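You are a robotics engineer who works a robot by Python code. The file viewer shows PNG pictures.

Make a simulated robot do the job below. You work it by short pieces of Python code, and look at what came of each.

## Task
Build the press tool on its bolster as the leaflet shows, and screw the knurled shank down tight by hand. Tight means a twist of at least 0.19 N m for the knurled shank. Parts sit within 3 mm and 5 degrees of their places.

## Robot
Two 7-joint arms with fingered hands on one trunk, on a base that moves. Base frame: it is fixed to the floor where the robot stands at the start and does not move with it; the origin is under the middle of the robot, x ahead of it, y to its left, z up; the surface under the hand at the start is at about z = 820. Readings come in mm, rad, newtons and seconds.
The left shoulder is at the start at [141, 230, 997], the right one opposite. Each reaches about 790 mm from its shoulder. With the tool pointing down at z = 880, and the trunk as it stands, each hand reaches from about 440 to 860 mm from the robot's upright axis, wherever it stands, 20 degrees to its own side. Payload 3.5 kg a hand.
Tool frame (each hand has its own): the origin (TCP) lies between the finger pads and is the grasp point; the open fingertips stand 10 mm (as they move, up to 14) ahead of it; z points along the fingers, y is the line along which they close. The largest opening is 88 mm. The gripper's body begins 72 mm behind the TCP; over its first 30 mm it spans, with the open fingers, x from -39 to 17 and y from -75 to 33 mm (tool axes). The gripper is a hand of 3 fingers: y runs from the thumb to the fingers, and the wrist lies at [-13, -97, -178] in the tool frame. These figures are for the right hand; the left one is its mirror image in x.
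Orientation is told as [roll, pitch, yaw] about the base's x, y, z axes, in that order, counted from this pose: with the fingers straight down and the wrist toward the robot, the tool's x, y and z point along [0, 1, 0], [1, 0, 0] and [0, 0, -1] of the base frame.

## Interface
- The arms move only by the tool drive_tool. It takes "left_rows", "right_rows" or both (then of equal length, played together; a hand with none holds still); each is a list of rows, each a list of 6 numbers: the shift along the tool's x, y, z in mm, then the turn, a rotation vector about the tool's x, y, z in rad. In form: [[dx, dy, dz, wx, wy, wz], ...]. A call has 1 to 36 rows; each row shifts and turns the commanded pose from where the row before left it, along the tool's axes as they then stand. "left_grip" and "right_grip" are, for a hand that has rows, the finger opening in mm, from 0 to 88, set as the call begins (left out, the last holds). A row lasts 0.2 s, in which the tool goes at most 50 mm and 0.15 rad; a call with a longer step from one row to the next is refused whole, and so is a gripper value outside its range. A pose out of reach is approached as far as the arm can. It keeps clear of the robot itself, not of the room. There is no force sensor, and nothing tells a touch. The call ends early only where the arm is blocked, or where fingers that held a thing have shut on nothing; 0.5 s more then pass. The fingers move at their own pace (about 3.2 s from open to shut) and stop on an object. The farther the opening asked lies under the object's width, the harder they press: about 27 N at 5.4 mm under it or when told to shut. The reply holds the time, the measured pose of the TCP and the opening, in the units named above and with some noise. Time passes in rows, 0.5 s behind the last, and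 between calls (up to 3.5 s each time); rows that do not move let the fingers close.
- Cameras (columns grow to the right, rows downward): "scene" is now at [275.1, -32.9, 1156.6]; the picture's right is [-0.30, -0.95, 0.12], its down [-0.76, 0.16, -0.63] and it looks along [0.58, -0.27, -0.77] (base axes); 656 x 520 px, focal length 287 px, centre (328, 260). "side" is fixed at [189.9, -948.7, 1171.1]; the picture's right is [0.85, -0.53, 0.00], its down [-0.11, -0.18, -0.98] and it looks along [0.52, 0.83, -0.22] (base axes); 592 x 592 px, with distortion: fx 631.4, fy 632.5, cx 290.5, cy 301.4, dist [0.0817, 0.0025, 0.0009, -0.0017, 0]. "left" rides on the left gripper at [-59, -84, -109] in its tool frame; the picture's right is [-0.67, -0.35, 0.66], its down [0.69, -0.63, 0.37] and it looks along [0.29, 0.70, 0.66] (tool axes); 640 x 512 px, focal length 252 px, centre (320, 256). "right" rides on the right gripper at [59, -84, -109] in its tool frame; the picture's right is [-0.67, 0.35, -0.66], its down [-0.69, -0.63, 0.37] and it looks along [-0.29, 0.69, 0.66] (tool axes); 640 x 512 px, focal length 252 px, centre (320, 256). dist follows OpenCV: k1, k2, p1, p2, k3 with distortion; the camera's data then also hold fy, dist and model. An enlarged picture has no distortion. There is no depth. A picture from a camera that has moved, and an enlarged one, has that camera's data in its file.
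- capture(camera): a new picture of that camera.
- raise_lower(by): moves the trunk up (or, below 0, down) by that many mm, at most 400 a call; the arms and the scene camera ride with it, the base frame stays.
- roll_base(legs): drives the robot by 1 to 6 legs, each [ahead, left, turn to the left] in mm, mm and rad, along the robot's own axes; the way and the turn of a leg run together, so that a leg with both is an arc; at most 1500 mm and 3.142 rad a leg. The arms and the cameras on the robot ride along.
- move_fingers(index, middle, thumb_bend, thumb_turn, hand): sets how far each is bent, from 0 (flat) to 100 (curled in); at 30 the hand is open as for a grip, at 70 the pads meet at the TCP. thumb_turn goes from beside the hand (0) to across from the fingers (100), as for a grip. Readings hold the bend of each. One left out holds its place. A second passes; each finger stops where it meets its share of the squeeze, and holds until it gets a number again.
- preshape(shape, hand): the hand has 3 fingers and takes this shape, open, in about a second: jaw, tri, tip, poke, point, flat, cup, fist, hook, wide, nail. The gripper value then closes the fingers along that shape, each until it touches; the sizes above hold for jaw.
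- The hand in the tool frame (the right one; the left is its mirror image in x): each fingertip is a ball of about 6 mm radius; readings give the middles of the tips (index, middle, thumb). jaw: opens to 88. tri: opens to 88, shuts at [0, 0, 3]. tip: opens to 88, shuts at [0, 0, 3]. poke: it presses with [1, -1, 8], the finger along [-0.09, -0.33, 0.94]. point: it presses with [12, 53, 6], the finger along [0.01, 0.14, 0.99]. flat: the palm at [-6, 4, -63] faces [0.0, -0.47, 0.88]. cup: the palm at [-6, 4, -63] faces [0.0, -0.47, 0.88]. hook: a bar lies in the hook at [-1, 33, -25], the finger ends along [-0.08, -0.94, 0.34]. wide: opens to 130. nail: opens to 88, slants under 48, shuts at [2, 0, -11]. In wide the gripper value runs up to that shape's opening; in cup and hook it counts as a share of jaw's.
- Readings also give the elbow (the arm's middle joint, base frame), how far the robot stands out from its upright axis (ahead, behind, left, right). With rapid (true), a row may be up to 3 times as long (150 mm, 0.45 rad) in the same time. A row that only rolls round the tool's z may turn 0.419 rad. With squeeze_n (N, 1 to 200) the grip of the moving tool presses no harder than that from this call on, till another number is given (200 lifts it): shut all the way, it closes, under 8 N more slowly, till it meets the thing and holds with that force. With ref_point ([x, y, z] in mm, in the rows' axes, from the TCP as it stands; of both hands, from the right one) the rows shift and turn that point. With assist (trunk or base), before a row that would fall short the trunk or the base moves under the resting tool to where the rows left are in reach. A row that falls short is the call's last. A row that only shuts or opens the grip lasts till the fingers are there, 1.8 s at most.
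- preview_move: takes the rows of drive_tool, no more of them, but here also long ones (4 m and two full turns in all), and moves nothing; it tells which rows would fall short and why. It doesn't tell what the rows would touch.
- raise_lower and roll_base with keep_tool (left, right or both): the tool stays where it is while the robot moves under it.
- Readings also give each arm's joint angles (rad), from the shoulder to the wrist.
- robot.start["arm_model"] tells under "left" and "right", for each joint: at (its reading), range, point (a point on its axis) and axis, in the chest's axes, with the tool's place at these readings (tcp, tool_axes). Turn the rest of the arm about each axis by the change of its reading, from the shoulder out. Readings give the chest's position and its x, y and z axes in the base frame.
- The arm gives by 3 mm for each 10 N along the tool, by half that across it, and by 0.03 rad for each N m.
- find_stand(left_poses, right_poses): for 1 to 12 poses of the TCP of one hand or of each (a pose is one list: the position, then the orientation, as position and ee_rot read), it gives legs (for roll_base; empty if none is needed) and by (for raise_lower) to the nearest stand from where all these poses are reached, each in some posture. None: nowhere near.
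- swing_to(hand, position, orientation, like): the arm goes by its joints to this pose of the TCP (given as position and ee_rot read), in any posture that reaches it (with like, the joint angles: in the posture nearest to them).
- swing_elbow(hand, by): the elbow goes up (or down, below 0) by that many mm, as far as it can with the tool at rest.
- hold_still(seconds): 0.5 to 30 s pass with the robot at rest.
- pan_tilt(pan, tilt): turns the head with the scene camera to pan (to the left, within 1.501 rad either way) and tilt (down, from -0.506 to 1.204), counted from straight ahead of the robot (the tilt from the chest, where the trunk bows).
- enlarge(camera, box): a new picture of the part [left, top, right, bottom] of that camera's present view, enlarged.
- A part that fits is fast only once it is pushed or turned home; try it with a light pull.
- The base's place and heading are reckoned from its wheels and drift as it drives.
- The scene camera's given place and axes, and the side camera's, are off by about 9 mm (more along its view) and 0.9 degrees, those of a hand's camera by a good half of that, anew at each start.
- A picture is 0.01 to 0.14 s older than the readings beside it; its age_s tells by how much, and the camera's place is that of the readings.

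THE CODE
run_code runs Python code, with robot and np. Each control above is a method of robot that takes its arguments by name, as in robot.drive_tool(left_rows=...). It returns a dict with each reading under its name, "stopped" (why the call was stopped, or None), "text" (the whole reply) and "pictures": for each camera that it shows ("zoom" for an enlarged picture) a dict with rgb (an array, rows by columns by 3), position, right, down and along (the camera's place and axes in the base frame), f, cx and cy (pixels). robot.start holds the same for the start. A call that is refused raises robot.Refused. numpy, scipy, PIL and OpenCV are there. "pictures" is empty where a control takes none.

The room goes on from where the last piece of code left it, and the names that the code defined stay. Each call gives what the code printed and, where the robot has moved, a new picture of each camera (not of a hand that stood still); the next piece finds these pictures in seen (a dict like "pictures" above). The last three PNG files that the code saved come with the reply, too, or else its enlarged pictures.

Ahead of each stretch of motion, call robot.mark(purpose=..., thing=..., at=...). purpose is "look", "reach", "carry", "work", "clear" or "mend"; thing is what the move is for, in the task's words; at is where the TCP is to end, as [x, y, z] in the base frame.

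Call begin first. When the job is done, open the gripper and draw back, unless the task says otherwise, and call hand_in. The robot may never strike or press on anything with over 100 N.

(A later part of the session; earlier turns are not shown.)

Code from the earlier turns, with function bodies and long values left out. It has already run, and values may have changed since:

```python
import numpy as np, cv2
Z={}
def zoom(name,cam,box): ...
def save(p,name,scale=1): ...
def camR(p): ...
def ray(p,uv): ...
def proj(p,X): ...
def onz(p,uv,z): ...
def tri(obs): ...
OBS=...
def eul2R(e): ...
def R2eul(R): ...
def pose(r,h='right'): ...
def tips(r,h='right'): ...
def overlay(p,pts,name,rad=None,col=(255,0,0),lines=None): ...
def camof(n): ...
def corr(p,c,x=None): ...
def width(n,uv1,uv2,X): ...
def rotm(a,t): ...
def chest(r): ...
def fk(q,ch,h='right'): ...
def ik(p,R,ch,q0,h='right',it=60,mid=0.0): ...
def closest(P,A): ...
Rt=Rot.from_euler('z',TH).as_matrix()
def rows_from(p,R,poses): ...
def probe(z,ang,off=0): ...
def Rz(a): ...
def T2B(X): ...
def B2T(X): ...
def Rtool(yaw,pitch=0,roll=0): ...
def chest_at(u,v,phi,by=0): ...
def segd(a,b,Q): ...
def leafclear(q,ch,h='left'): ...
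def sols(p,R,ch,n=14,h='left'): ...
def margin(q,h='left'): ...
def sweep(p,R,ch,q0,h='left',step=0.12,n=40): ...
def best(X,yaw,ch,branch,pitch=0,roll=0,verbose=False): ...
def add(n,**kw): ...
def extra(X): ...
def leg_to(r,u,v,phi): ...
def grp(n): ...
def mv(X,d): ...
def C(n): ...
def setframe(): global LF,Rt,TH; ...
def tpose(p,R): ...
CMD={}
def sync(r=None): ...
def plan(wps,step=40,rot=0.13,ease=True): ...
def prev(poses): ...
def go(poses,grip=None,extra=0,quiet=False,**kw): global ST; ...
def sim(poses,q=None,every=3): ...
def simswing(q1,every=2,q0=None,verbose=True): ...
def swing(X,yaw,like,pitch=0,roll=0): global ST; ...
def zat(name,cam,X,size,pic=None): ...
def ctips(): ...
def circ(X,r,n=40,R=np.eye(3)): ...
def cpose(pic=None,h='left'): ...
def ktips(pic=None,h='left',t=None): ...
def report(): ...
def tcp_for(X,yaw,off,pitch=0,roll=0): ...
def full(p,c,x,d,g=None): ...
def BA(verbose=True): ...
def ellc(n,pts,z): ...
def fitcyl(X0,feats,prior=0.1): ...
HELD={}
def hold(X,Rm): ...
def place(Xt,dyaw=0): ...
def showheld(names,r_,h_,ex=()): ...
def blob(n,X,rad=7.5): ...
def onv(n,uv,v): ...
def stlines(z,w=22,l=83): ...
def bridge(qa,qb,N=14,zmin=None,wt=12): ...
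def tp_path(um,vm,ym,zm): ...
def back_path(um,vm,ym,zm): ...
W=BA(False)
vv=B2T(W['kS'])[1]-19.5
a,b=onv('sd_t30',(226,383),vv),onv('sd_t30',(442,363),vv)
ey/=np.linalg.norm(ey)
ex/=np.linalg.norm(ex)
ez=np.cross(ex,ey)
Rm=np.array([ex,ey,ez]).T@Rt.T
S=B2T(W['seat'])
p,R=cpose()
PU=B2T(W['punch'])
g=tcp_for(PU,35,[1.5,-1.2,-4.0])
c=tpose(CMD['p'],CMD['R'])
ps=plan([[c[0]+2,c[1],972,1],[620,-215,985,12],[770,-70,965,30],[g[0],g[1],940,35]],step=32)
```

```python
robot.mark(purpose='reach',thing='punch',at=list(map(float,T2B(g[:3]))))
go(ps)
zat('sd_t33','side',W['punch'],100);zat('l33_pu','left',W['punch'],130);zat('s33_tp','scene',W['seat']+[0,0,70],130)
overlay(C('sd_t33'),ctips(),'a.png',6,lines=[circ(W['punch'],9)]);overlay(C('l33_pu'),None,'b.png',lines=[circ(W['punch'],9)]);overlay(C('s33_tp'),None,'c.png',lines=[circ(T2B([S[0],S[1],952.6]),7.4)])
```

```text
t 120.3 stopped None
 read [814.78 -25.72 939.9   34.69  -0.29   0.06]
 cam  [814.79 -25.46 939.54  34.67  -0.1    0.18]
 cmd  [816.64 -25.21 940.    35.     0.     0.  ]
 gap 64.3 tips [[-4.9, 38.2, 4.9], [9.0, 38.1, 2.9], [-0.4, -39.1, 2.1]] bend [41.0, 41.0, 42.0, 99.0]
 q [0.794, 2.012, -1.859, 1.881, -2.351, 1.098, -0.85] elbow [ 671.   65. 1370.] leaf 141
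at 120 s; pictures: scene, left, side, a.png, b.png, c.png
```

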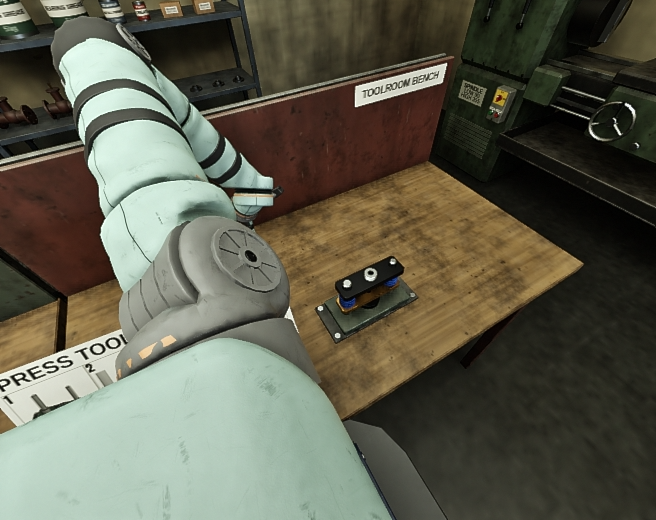

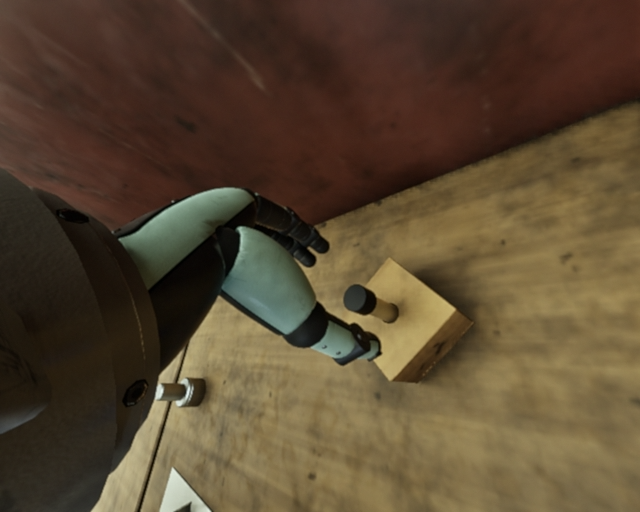

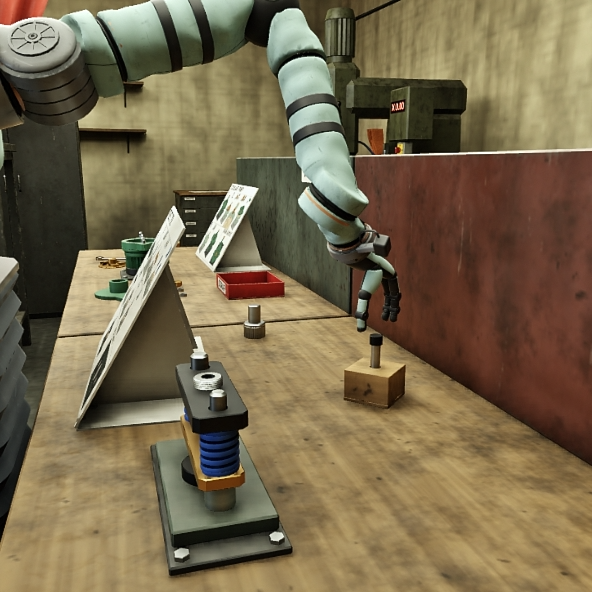

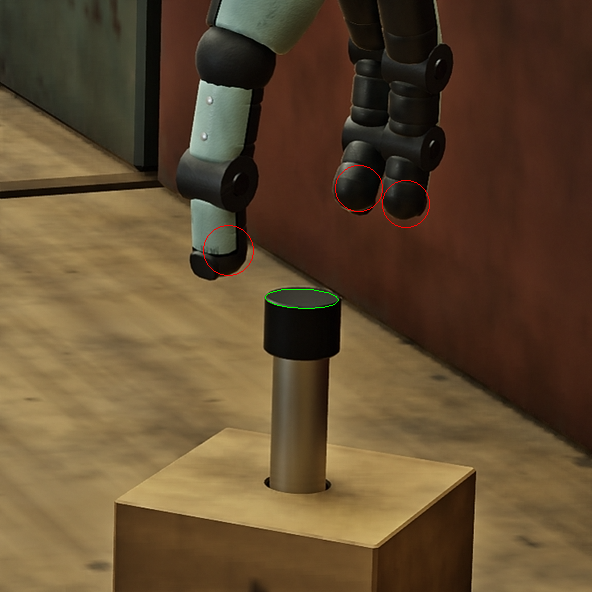

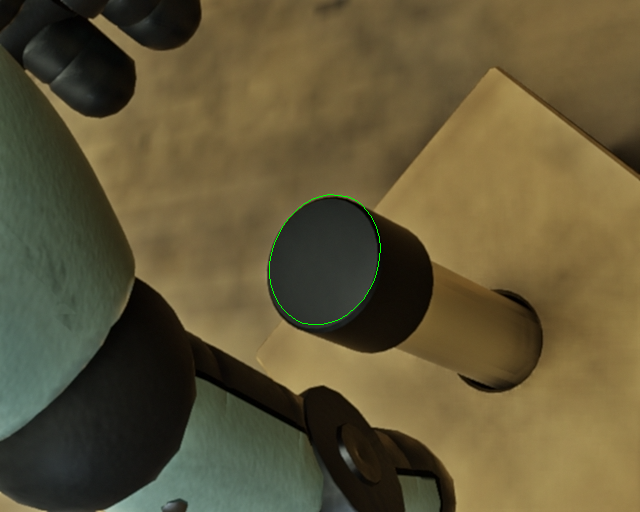

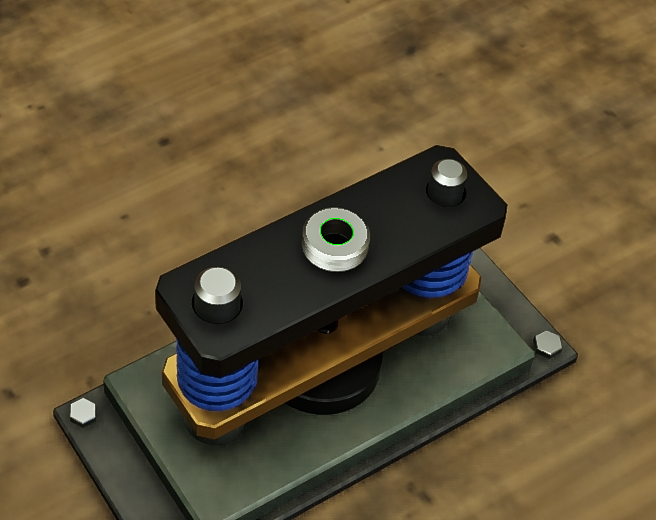

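```python
CMD['p'],CMD['R']=cpose()
add('s33_tp',bolt1=(82.5,409.5),bolt4=(549,341.5),pA=(217.5,282),pB=(450,169),boss=(337,231.5));add('sd_t32',boss=(248.5,129.5),pA=(212.5,35),pB=(291,194.5))
PU=B2T(onz(C('l33_pu'),(325,260.5),917.4));print(PU)
g=tcp_for(PU,35,[1.3,-1.5,-3.7])
go(plan([[g[0],g[1],928,35],g],step=7),grip=32,quiet=True)
go([],grip=0,extra=3,squeeze_n=10)
zat('sd_t34','side',W['punch'],100);zat('l34_pu','left',W['punch']-[0,0,10],130)
```

```text
[814.512 -24.987 917.4  ]
t 123.4 stopped None
 read [818.25 -26.39 913.7   35.2   -0.23  -0.23]
 cam  [818.08 -25.98 914.63  35.16  -0.3   -0.02]
 cmd  [816.49 -25.19 913.7   35.     0.     0.  ]
 gap 8.8 tips [[-4.9, 7.9, 2.6], [9.8, 11.9, 4.0], [0.0, -12.0, 3.3]] bend [68.0, 64.0, 65.0, 100.0]
 q [0.761, 1.929, -1.88, 1.822, -2.358, 1.049, -0.77] elbow [ 681.   48. 1351.] leaf 137
at 123 s; pictures: scene, left, side, 421_zoom.png, 423_zoom.png
```

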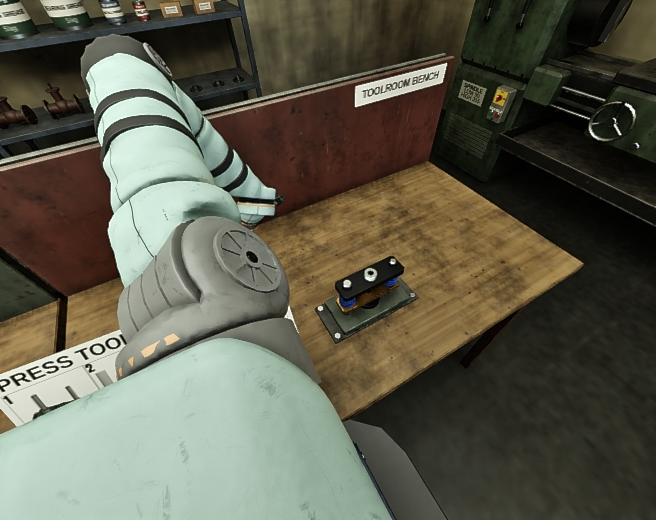

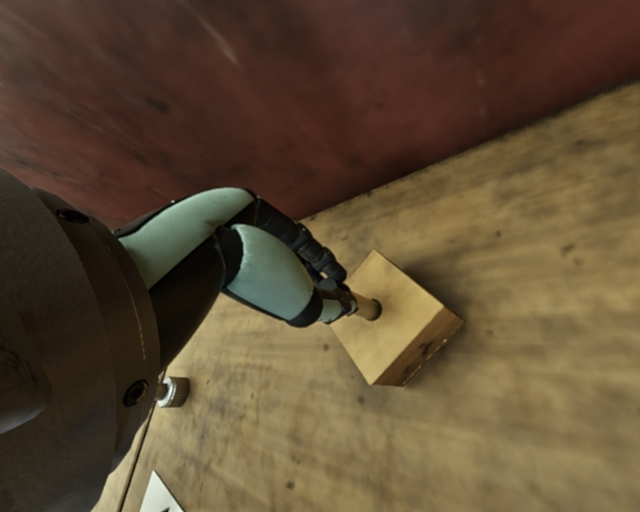

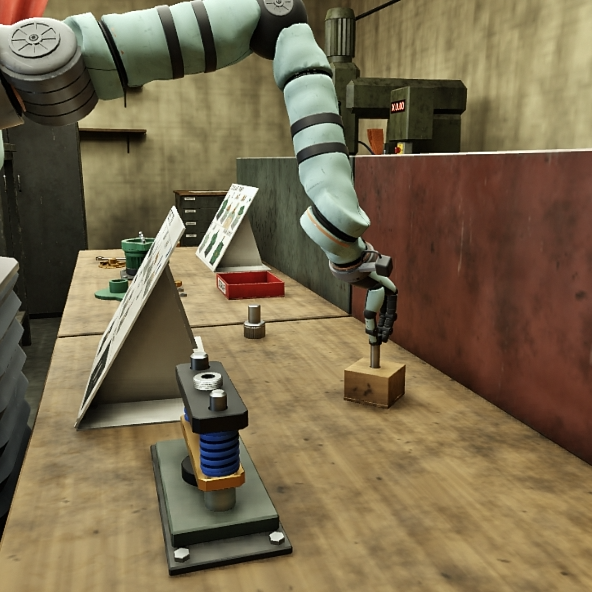

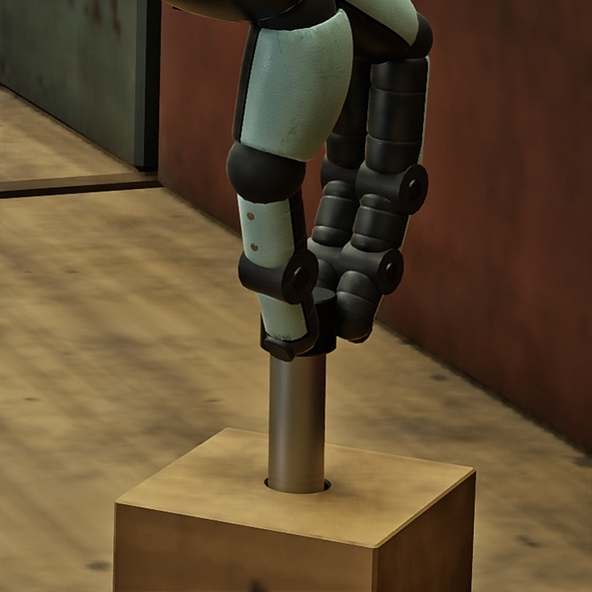

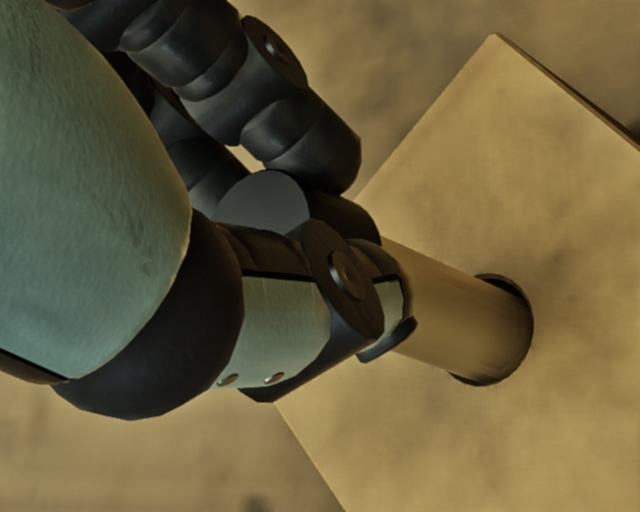

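```python
for n,uvc,uvh in [('l33_pu',(496,69),(325,260.5)),('l34_pu',(497,34),(260,228))]:
    p,R=cpose(Z[n]);cc=onz(C(n),uvc,868.4);print(n,'corner',B2T(cc),'corner-tcp',B2T(cc-p),'head in tool',R.T@(onz(C(n),uvh,917.4)-p))
p,R=cpose()
overlay(C('l34_pu'),ktips(),'a.png',6,lines=[circ(p+R@[x_,y_,-3.2],9) for x_,y_ in[(2,-1),(5,-0.2)]]);overlay(C('sd_t34'),ctips(),'b.png',6,lines=[circ(W['punch']-[0,0,15],9.5)])
```

```text
l33_pu corner [862.309 -25.627 868.4  ] corner-tcp [ 47.523  -0.166 -71.136] head in tool [ 0.477  0.004 22.137]
l34_pu corner [863.17  -25.787 868.4  ] corner-tcp [ 45.089   0.195 -46.225] head in tool [ 4.218  0.721 -2.772]
at 123 s; pictures: a.png, b.png
```

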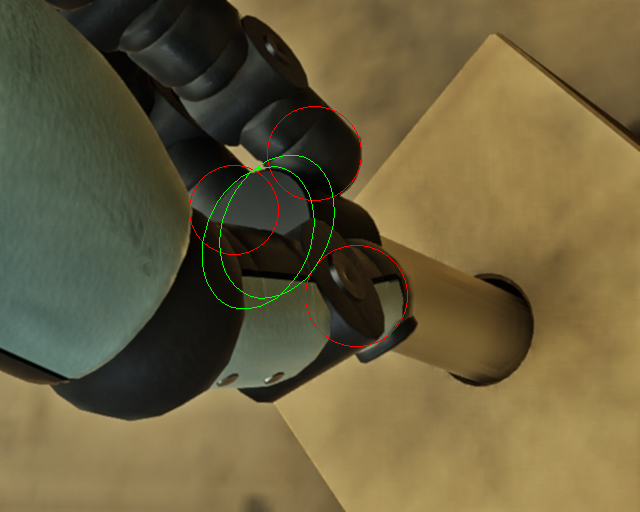

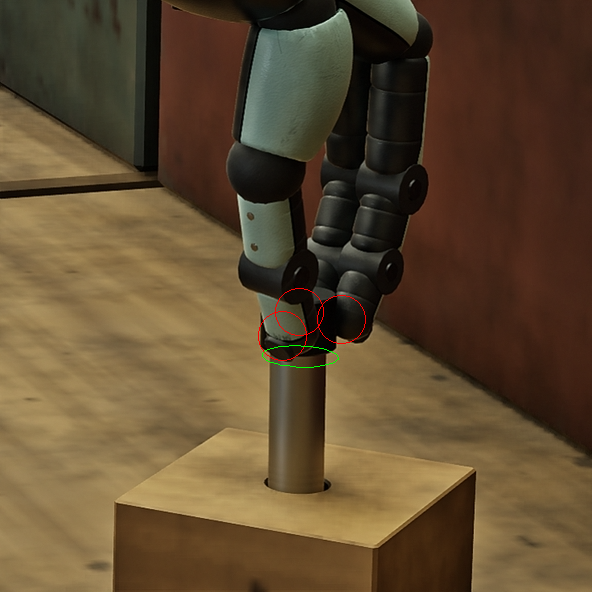

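```python
robot.mark(purpose='carry',thing='punch',at=list(map(float,T2B([S[0],S[1],963]))))
c=tpose(CMD['p'],CMD['R'])
go(plan([c+[-0.5,0.5,62,0,0,0]],step=9))
zat('sd_t35','side',CMD['p']-[0,0,45],100);zat('l35_pu','left',CMD['p']-[0,0,30],150)
```

```text
t 125.9 stopped None
 read [815.98 -24.38 976.4   35.09  -0.23  -0.23]
 cam  [816.53 -25.47 976.12  35.27  -0.27  -0.08]
 cmd  [815.99 -24.69 975.7   35.     0.     0.  ]
 gap 10.1 tips [[-5.1, 7.3, 3.2], [9.7, 12.2, 3.2], [0.2, -11.3, 2.3]] bend [70.0, 63.0, 65.0, 100.0]
 q [0.883, 2.122, -1.859, 1.936, -2.335, 1.183, -0.972] elbow [ 663.   87. 1391.] leaf 151
at 126 s; pictures: scene, left, side, 430_zoom.png, 432_zoom.png
```

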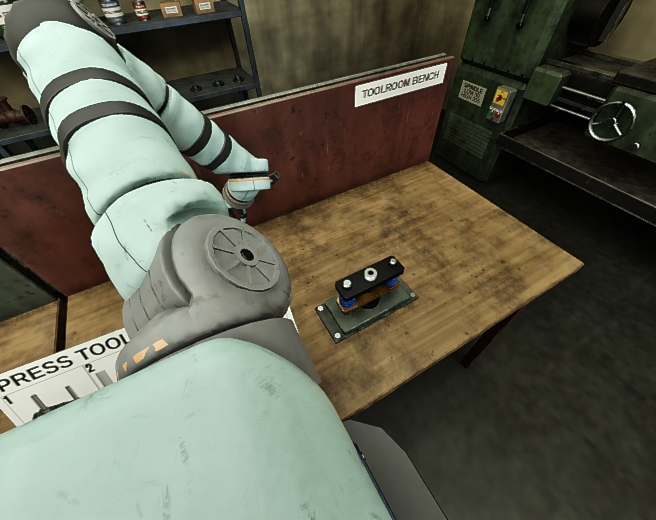

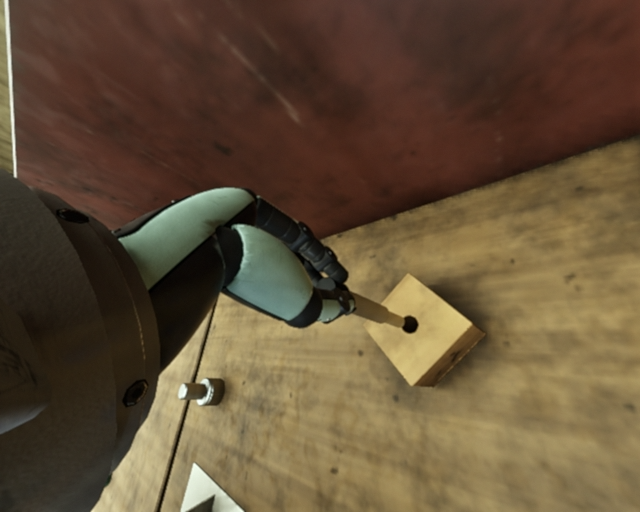

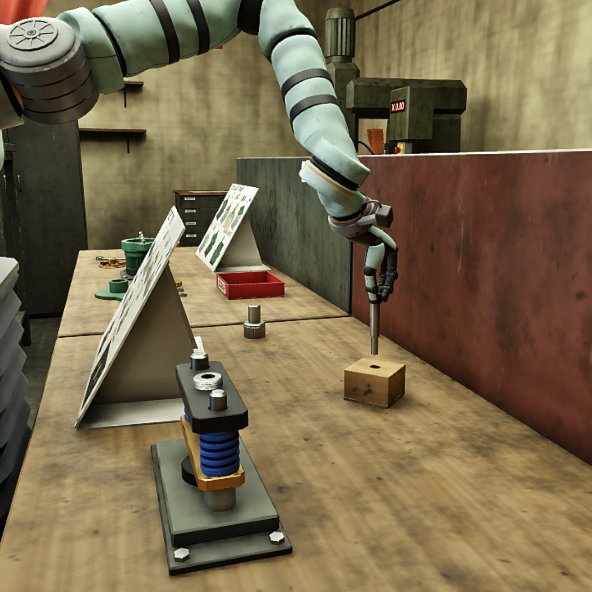

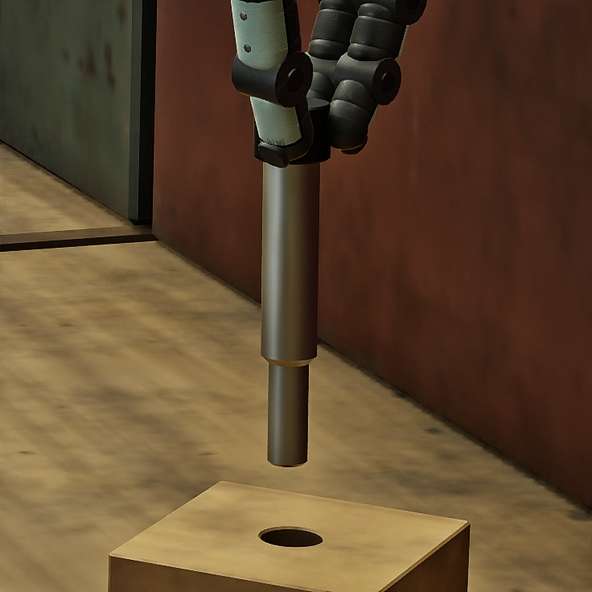

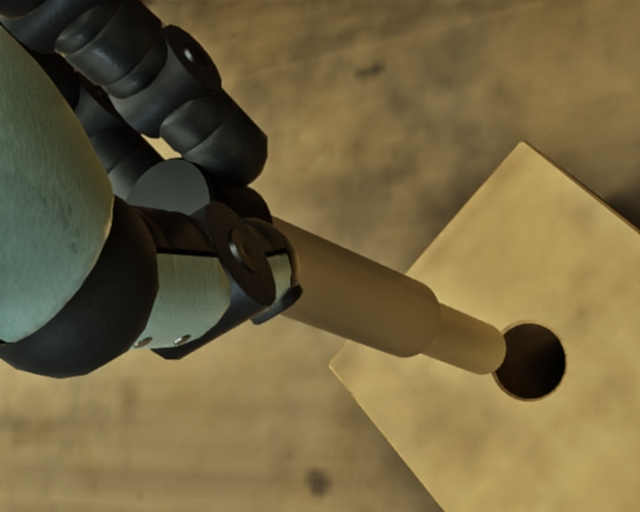

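```python
W=BA(False);BO=B2T(W['boss']);print(BO,B2T(W['seat']))
g=tcp_for([BO[0],BO[1],959],55,[3.3,-1,88])
ps=plan([[770,-85,1025,40],[610,-215,1062,52],g],step=32);print(len(ps),prev(ps+[(ps[-1][0]-[0,0,85],ps[-1][1])]));q=sim(ps)
go(ps)
zat('sd_t36','side',CMD['p']-[0,0,52],130);zat('l36_pu','left',CMD['p']-[0,0,45],170);zat('s36_pu','scene',CMD['p']-[0,0,75],110)
```

```text
rms 0.49 max 2.4 ('s0_base', (542, 379)) {0: array([ 2.451, -4.075,  0.03 ]), 1: array([0., 0., 0.])}
[ 532.726 -238.58   952.406] [ 532.75  -238.249  857.799]
14 every row is in reach
0 [812. -32. 982.  36.] [ 0.85  2.13 -1.77  1.96 -2.32  1.25 -1.01] err 0.000 leaf 152
3 [ 767.  -88. 1026.   40.] [ 0.79  2.11 -1.44  2.03 -2.29  1.61 -1.08] err 0.000 leaf 163
6 [ 701. -153. 1050.   46.] [ 0.8   1.92 -1.17  2.03 -2.38  2.07 -1.09] err 0.000 leaf 155
9 [ 624. -208. 1062.   51.] [ 1.03  1.67 -1.2   1.99 -2.53  2.48 -1.08] err 0.000 leaf 156
12 [ 546. -237. 1050.   55.] [ 1.24  1.45 -1.37  1.96 -2.42  2.49 -0.81] err 0.000 leaf 154
13 [ 536. -240. 1047.   55.] [ 1.28  1.42 -1.42  1.96 -2.38  2.46 -0.75] err 0.000 leaf 155
t 129.8 stopped None
 read [ 536.04 -243.07 1048.5    55.2    -0.17   -0.23]
 cam  [ 536.33 -240.96 1048.62   55.07   -0.16   -0.21]
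 cmd  [ 536.   -239.65 1047.     55.      0.      0.  ]
 gap 8.7 tips [[-4.9, 6.9, 3.5], [9.7, 12.2, 3.2], [0.7, -11.2, 2.1]] bend [70.0, 63.0, 66.0, 100.0]
 q [1.267, 1.445, -1.417, 1.99, -2.372, 2.442, -0.733] elbow [ 648. -100. 1314.] leaf 155
at 130 s; pictures: scene, left, side, 438_zoom.png, 440_zoom.png, 442_zoom.png
```

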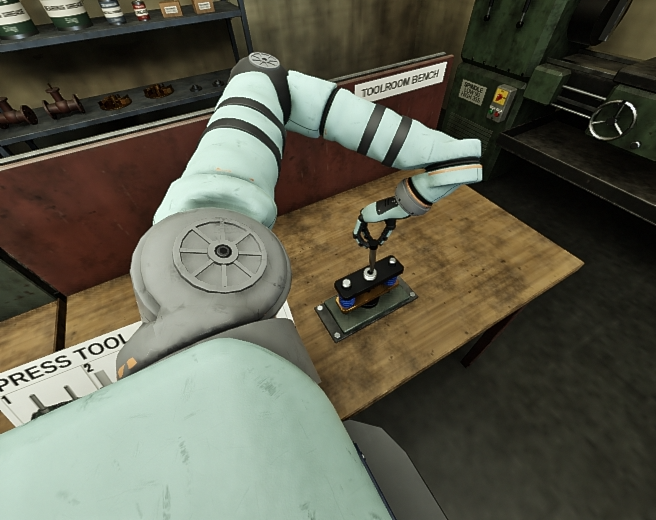

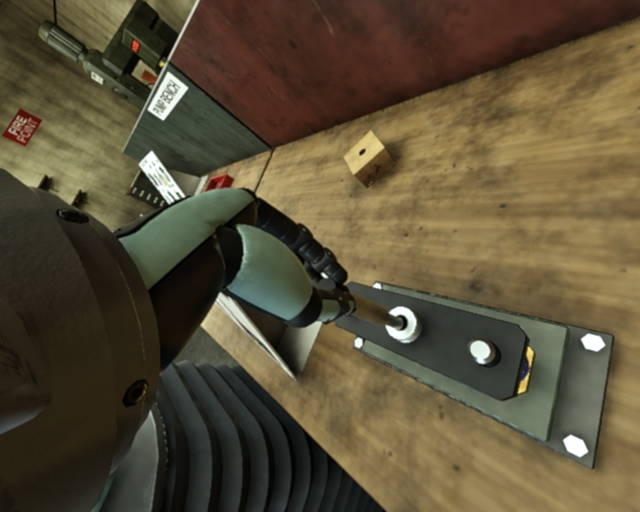

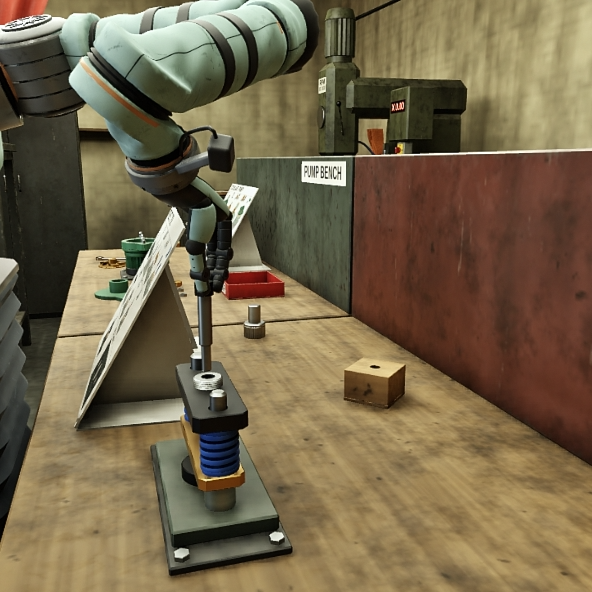

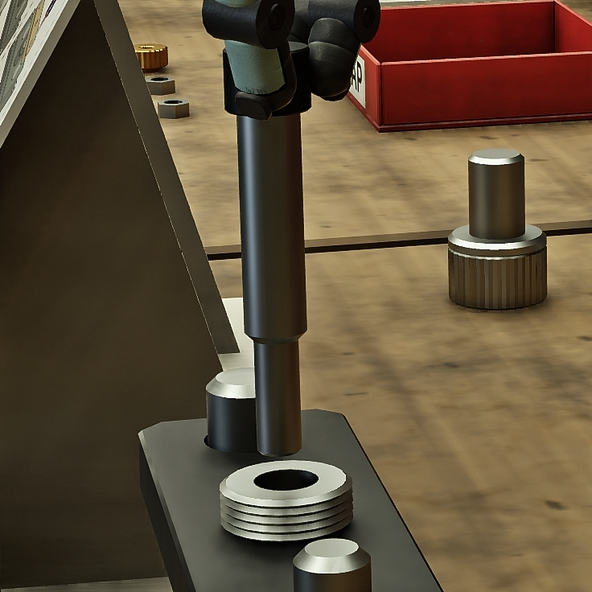

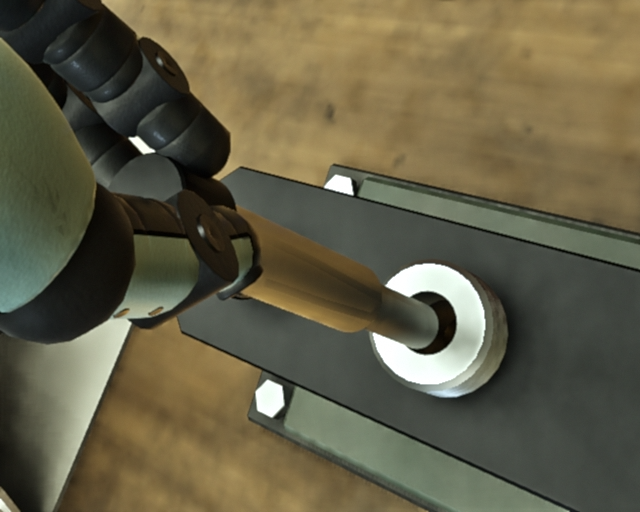

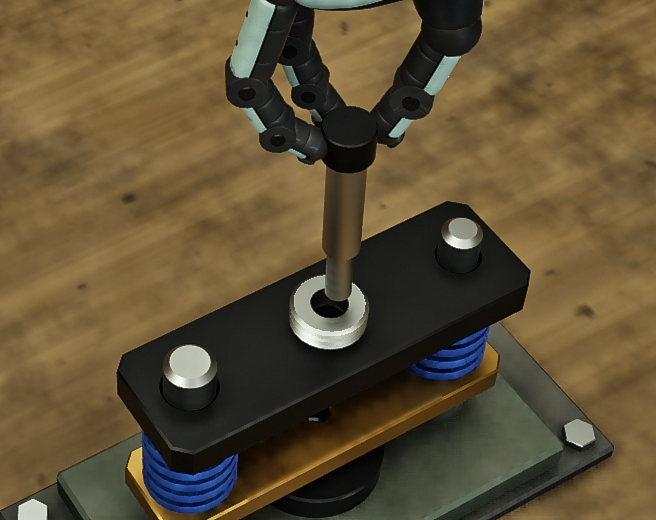

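```python
add('s36_pu',pA=(190,360.5),pB=(463,229.5),boss=(329.5,303),bolt4=(580,432.5));add('l36_pu',boss=(428.5,323),bolt2=(269,398))
W=BA(False);BO=B2T(W['boss'])
XP,RP=fitcyl(CMD['p']+[0,0,4],[('s36_pu','p',0,0,[(350,127)]),
 ('s36_pu','s',7,0,[(326,175),(366,175),(323,240),(361.5,240)]),('s36_pu','s',5,0,[(326,270),(352.5,270),(325,288),(351.5,288)]),
 ('sd_t36','s',7,0,[(237.5,130),(301,130),(244.5,325),(307,325)]),('sd_t36','s',5,0,[(254.5,355),(299,355),(257,440),(301.5,440)]),('sd_t36','p',0,-92,[(279.5,449)]),
 ('l36_pu','s',7,0,[(250,213),(360,264),(275,308),(335,329)])])
tipP=XP-RP[:,2]*92;print('tip',B2T(tipP),'boss',BO)
for n,fn in [('sd_t36','a.png'),('l36_pu','b.png'),('s36_pu','c.png')]:
    overlay(C(n),None,fn,lines=[circ(XP,9,R=RP),circ(XP-RP[:,2]*64,7,R=RP),circ(tipP,4.7,R=RP),circ(W['boss'],7.4)])
```

```text
rms 0.49 max 2.4 ('s0_base', (542, 379)) {0: array([ 2.564, -3.944,  0.029]), 1: array([0., 0., 0.])}
fit [ 530.88 -236.34 1051.99] axis [-0.004  0.045  0.999] res [-0.1 -0.7 -0.1 -0.3 -0.3  0.1 -0.1 -0.3 -0.1 -0.1 -0.6  0.5 -0.3  0.1 -0.2  0.1  0.  -0.1  0.1  0.3 -0.1 -0.1  0.3  0.1]
tip [ 531.253 -240.527  960.087] boss [ 532.733 -238.757  952.189]
at 130 s; pictures: a.png, b.png, c.png
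```

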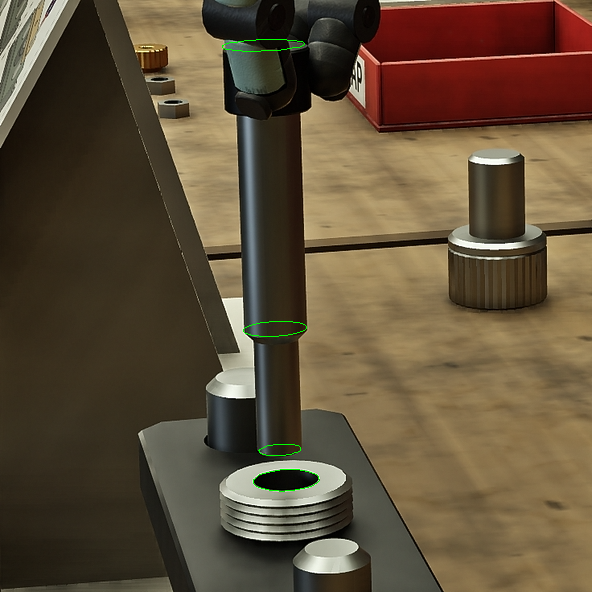

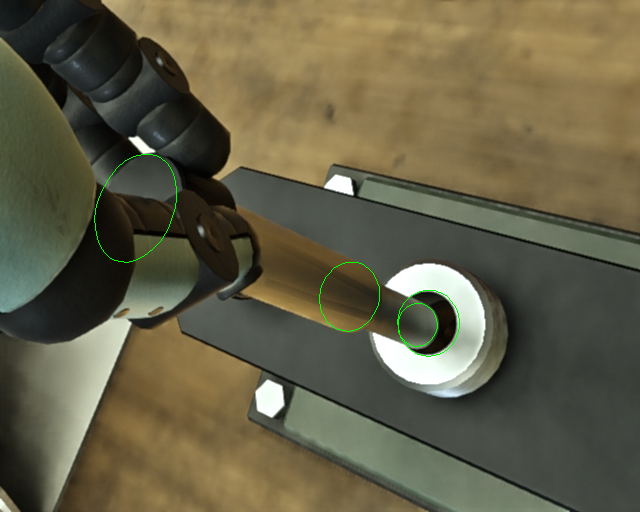

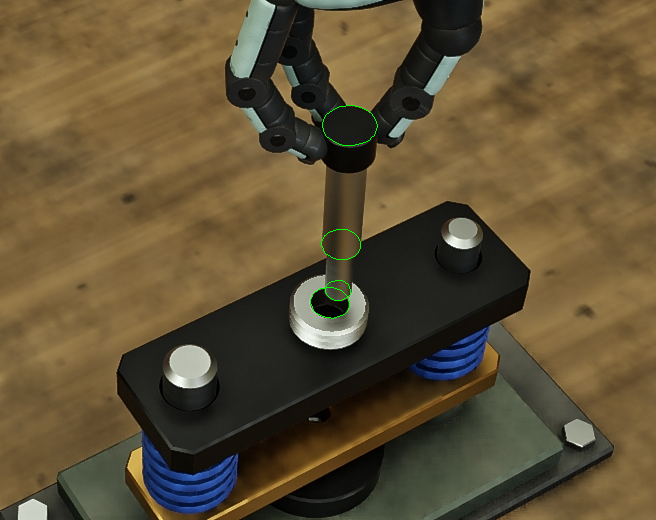

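```python
hold(tipP,RP)
go(plan([place([BO[0],BO[1],955]),place([BO[0],BO[1],915])],step=7))
zat('sd_t37','side',CMD['p']-[0,0,62],150);zat('s37_pu','scene',W['boss'],110)
def showpu(ns):
    X=CMD['p']+CMD['R']@HELD['p']
    for n,fn in zip(ns,['a.png','b.png']): overlay(C(n),None,fn,lines=[circ(X+[0,0,92],9),circ(X,4.7),circ(W['boss'],7.4)])
showpu(['sd_t37','s37_pu'])
```

```text
t 131.8 stopped None
 read [ 538.61 -243.85 1003.     55.2    -1.95    1.26]
 cam  [ 539.15 -243.25 1003.9    55.15   -1.96    1.58]
 cmd  [ 537.84 -241.84 1001.84   54.97   -2.      1.69]
 gap 8.6 tips [[-4.9, 6.9, 3.5], [9.7, 12.2, 3.2], [-0.5, -11.1, 2.1]] bend [70.0, 64.0, 66.0, 100.0]
 q [1.173, 1.367, -1.433, 1.902, -2.374, 2.356, -0.707] elbow [ 644. -114. 1286.] leaf 140
at 132 s; pictures: scene, left, side, a.png, b.png
```

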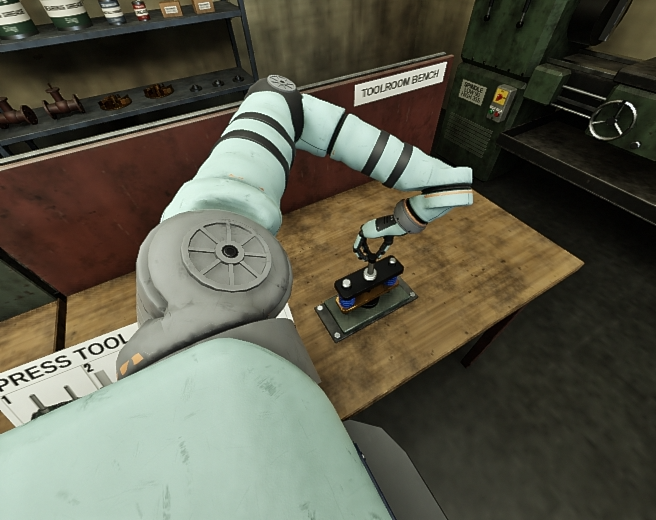

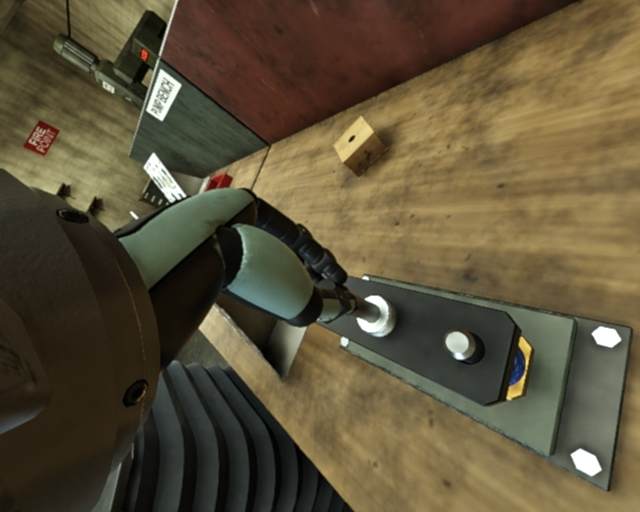

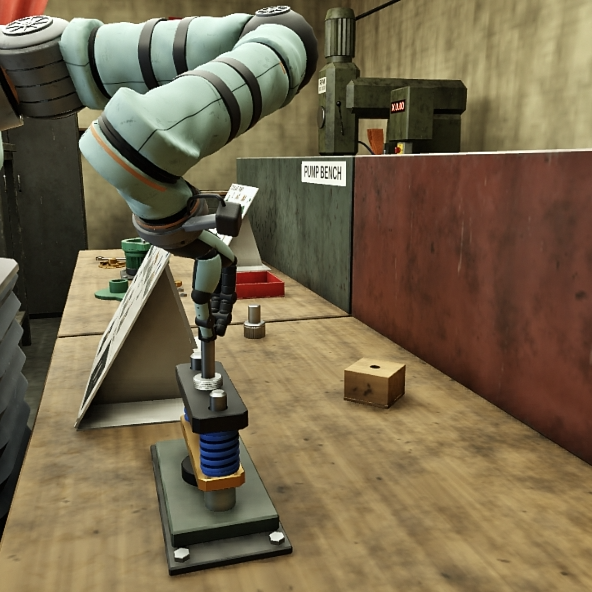

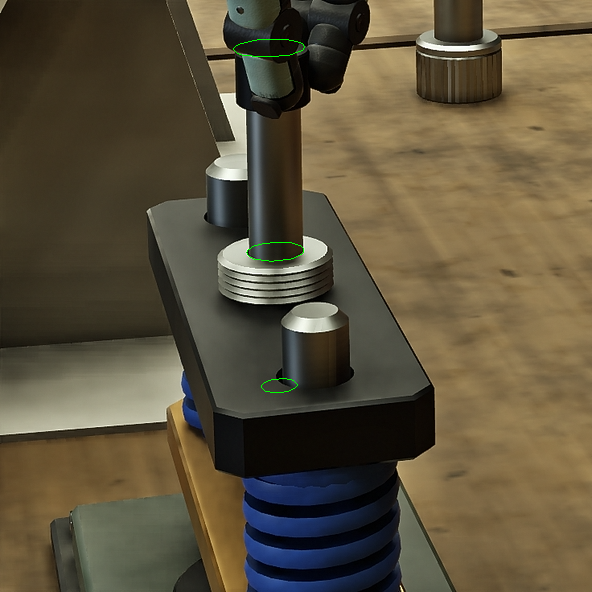

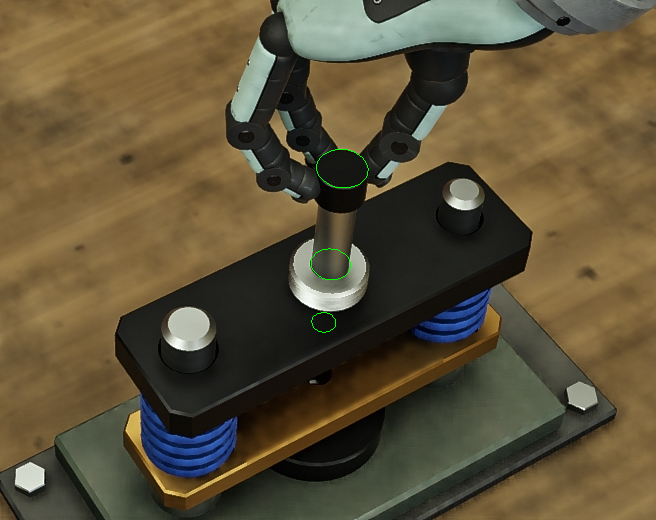

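```python
go(plan([place([BO[0],BO[1]+0.2,875.6])],step=7))
zat('sd_t38','side',W['boss'],110);zat('s38_pu','scene',W['boss']-[0,0,20],110)
showpu(['sd_t38','s38_pu'])
zat('sd_shank','side',W['shank']-[0,0,30],99)
save(Z['sd_shank'],'c.png')
```

```text
t 133.7 stopped None
 read [ 538.07 -242.96  964.2    55.2    -1.95    1.15]
 cam  [ 537.99 -242.8   962.81   55.17   -1.9     1.49]
 cmd  [ 537.84 -241.64  962.44   54.97   -2.      1.69]
 gap 8.0 tips [[-5.6, 6.0, 2.6], [9.7, 12.2, 3.2], [0.1, -11.2, 3.1]] bend [70.0, 64.0, 66.0, 100.0]
 q [1.084, 1.306, -1.428, 1.847, -2.386, 2.265, -0.648] elbow [ 638. -122. 1263.] leaf 126
at 134 s; pictures: scene, left, side, a.png, b.png, c.png
```

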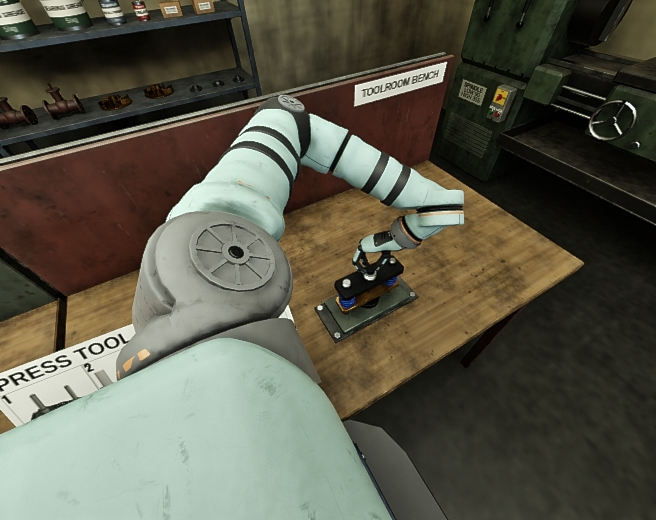

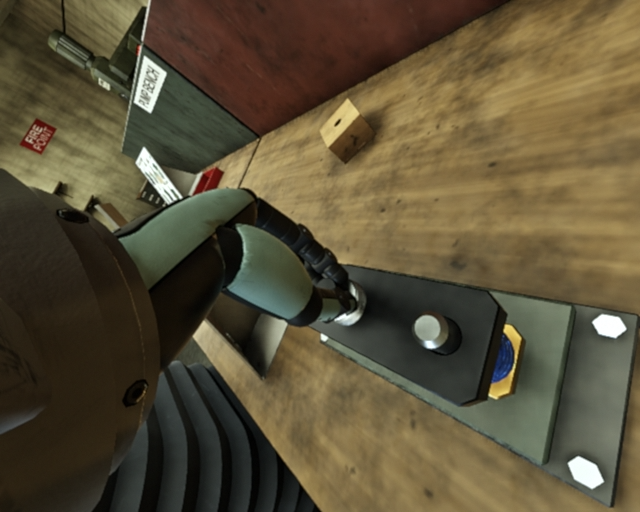

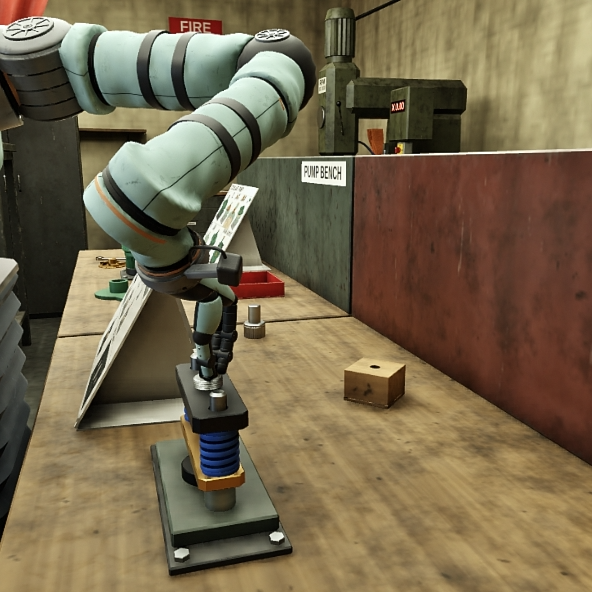

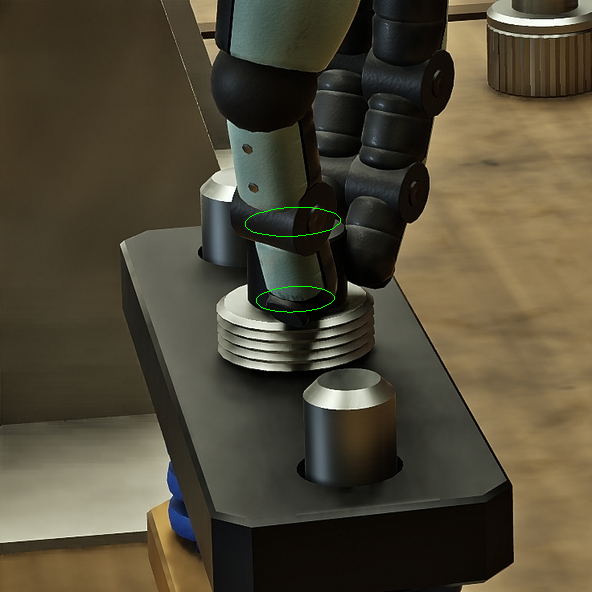

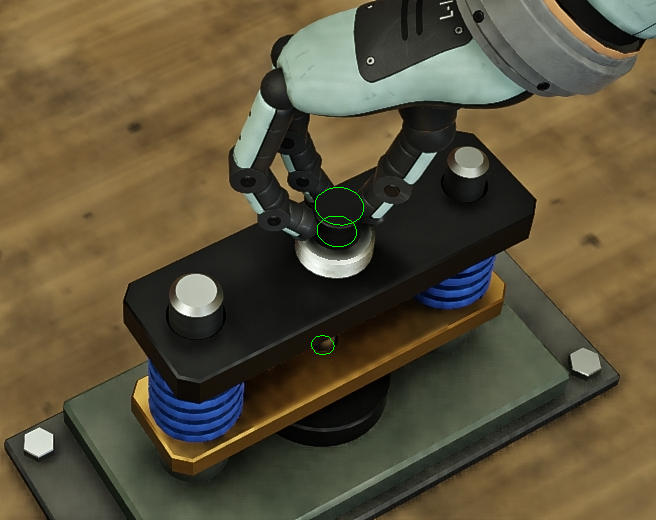

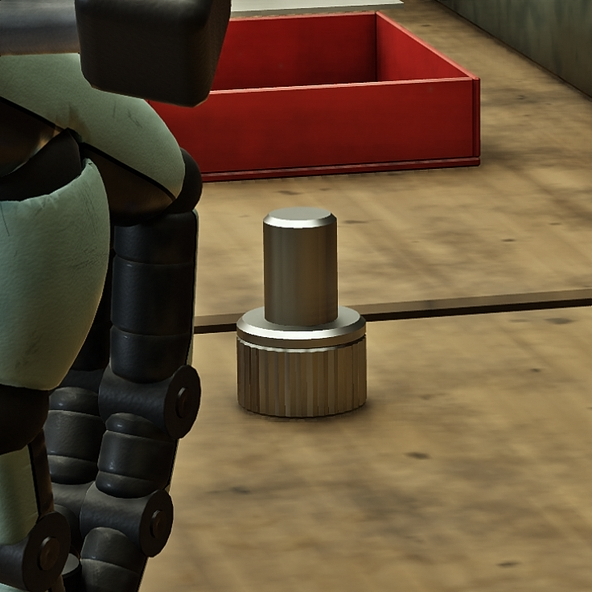

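```python
robot.mark(purpose='clear',thing='punch',at=list(map(float,CMD['p']+[0,0,30])))
go([],grip=34,extra=1)
p,R=cpose();CMD['p']=(CMD['p']+p)/2
SH=B2T(W['shank']);c=tpose(CMD['p'],CMD['R'])
for yw in (100,115,130):
    g=tcp_for(SH,yw,[1.5,-0.8,-42.5])
    ps=plan([[c[0]+3,c[1],988,56],[640,-190,995,68],[745,0,975,yw-22],[735,220,945,yw-6],[g[0],g[1],912,yw]],step=40);print(yw,len(ps),prev(ps+[(T2B(g[:3]),Rtool(yw))]));q=sim(ps+[(T2B(g[:3]),Rtool(yw))],every=7)
print('screw range')
q=sim([(T2B([BO[0],BO[1],972]),Rtool(y)) for y in range(55,300,8)],every=3)
print(prev([(T2B([BO[0],BO[1],972]),Rtool(y)) for y in range(55,330,8)]))
```

```text
t 135.1 stopped None
 read [ 538.71 -243.41  962.1    55.2    -1.95    1.26]
 cam  [ 538.57 -243.    963.81   55.16   -1.97    1.49]
 cmd  [ 537.84 -241.64  962.44   54.97   -2.      1.69]
 gap 32.4 tips [[-5.2, 22.1, 3.9], [8.4, 23.1, 4.3], [0.3, -23.9, 3.6]] bend [55.0, 54.0, 55.0, 100.0]
 q [1.084, 1.304, -1.428, 1.847, -2.386, 2.264, -0.646] elbow [ 638. -122. 1263.] leaf 126
100 21 every row is in reach
0 [ 539. -242.  976.   55.] [ 1.16  1.32 -1.47  1.86 -2.34  2.26 -0.64] err 0.000 leaf 135
7 [719. -88. 986.  74.] [ 0.9   1.92 -1.55  1.9  -2.07  1.79 -0.68] err 0.000 leaf 141
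14 [738. 173. 953.  91.] [ 0.39  2.19 -1.89  2.   -1.66  0.85 -0.47] err 0.000 leaf 135
21 [717. 359. 845. 100.] [-0.15  1.63 -1.99  1.59 -0.42  0.15 -1.14] err 0.000 leaf 105
115 21 every row is in reach
0 [ 539. -242.  976.   55.] [ 1.16  1.32 -1.47  1.86 -2.34  2.26 -0.64] err 0.000 leaf 135
7 [719. -88. 986.  83.] [ 0.89  1.91 -1.54  1.83 -1.98  1.81 -0.62] err 0.000 leaf 145
14 [738. 173. 953. 106.] [ 0.4   2.16 -1.9   1.89 -1.36  0.92 -0.56] err 0.000 leaf 150
21 [717. 359. 845. 115.] [-0.12  1.6  -2.05  1.47 -0.06  0.42 -1.42] err 0.000 leaf 117
130 21 every row is in reach
0 [ 539. -242.  976.   55.] [ 1.16  1.32 -1.47  1.86 -2.34  2.26 -0.64] err 0.000 leaf 135
7 [718. -90. 986.  92.] [ 0.88  1.89 -1.53  1.77 -1.89  1.83 -0.56] err 0.000 leaf 148
14 [738. 172. 953. 121.] [ 0.38  2.12 -1.91  1.78 -1.1   1.01 -0.63] err 0.000 leaf 155
21 [717. 359. 845. 130.] [-0.19  1.56 -2.01  1.33 -0.    0.71 -1.4 ] err 0.000 leaf 111
screw range
0 [ 533. -239.  972.   55.] [ 1.13  1.32 -1.45  1.89 -2.35  2.24 -0.59] err 0.000 leaf 132
3 [ 533. -239.  972.   79.] [ 1.11  1.34 -1.42  1.76 -2.1   2.16 -0.31] err 0.000 leaf 131
6 [ 533. -239.  972.  103.] [ 1.03  1.38 -1.34  1.67 -1.85  2.04 -0.  ] err 0.000 leaf 129
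9 [ 533. -239.  972.  127.] [ 0.92  1.45 -1.24  1.65 -1.62  1.85  0.34] err 0.000 leaf 128
12 [ 533. -239.  972.  151.] [ 0.78  1.54 -1.14  1.68 -1.38  1.58  0.71] err 0.000 leaf 131
15 [ 533. -239.  972.  175.] [ 0.63  1.65 -1.06  1.78 -1.15  1.23  1.07] err 0.000 leaf 138
18 [ 533. -239.  972. -161.] [ 0.5   1.77 -1.03  1.92 -0.95  0.82  1.46] err 0.000 leaf 102
21 [ 533. -239.  972. -137.] [ 0.45  1.87 -1.07  2.08 -0.96  0.39  2.01] err 0.000 leaf 73
24 [ 533. -239.  972. -113.] [-0.2   1.88 -0.4   2.21 -2.19  0.31  2.99] err 0.630 leaf 66
27 [ 533. -239.  972.  -89.] [-0.31  0.8   0.26  2.34 -2.85  1.57  2.99] err 0.038 leaf -28
30 [ 533. -239.  972.  -65.] [-0.29  0.71  0.23  2.47 -2.85  1.84  2.99] err 0.605 leaf -49
left hand would fall short: row 29, 30, 31, 32, 33, 34, 35 (row 29: joint 5, 7 at its end (1 is at the shoulder); short by 1.0 mm and 0.14 rad; another posture of the arm reaches the last pose; with assist the robot looks for a place from which the rows are in reach)
at 135 s; pictures: scene, left, side
```

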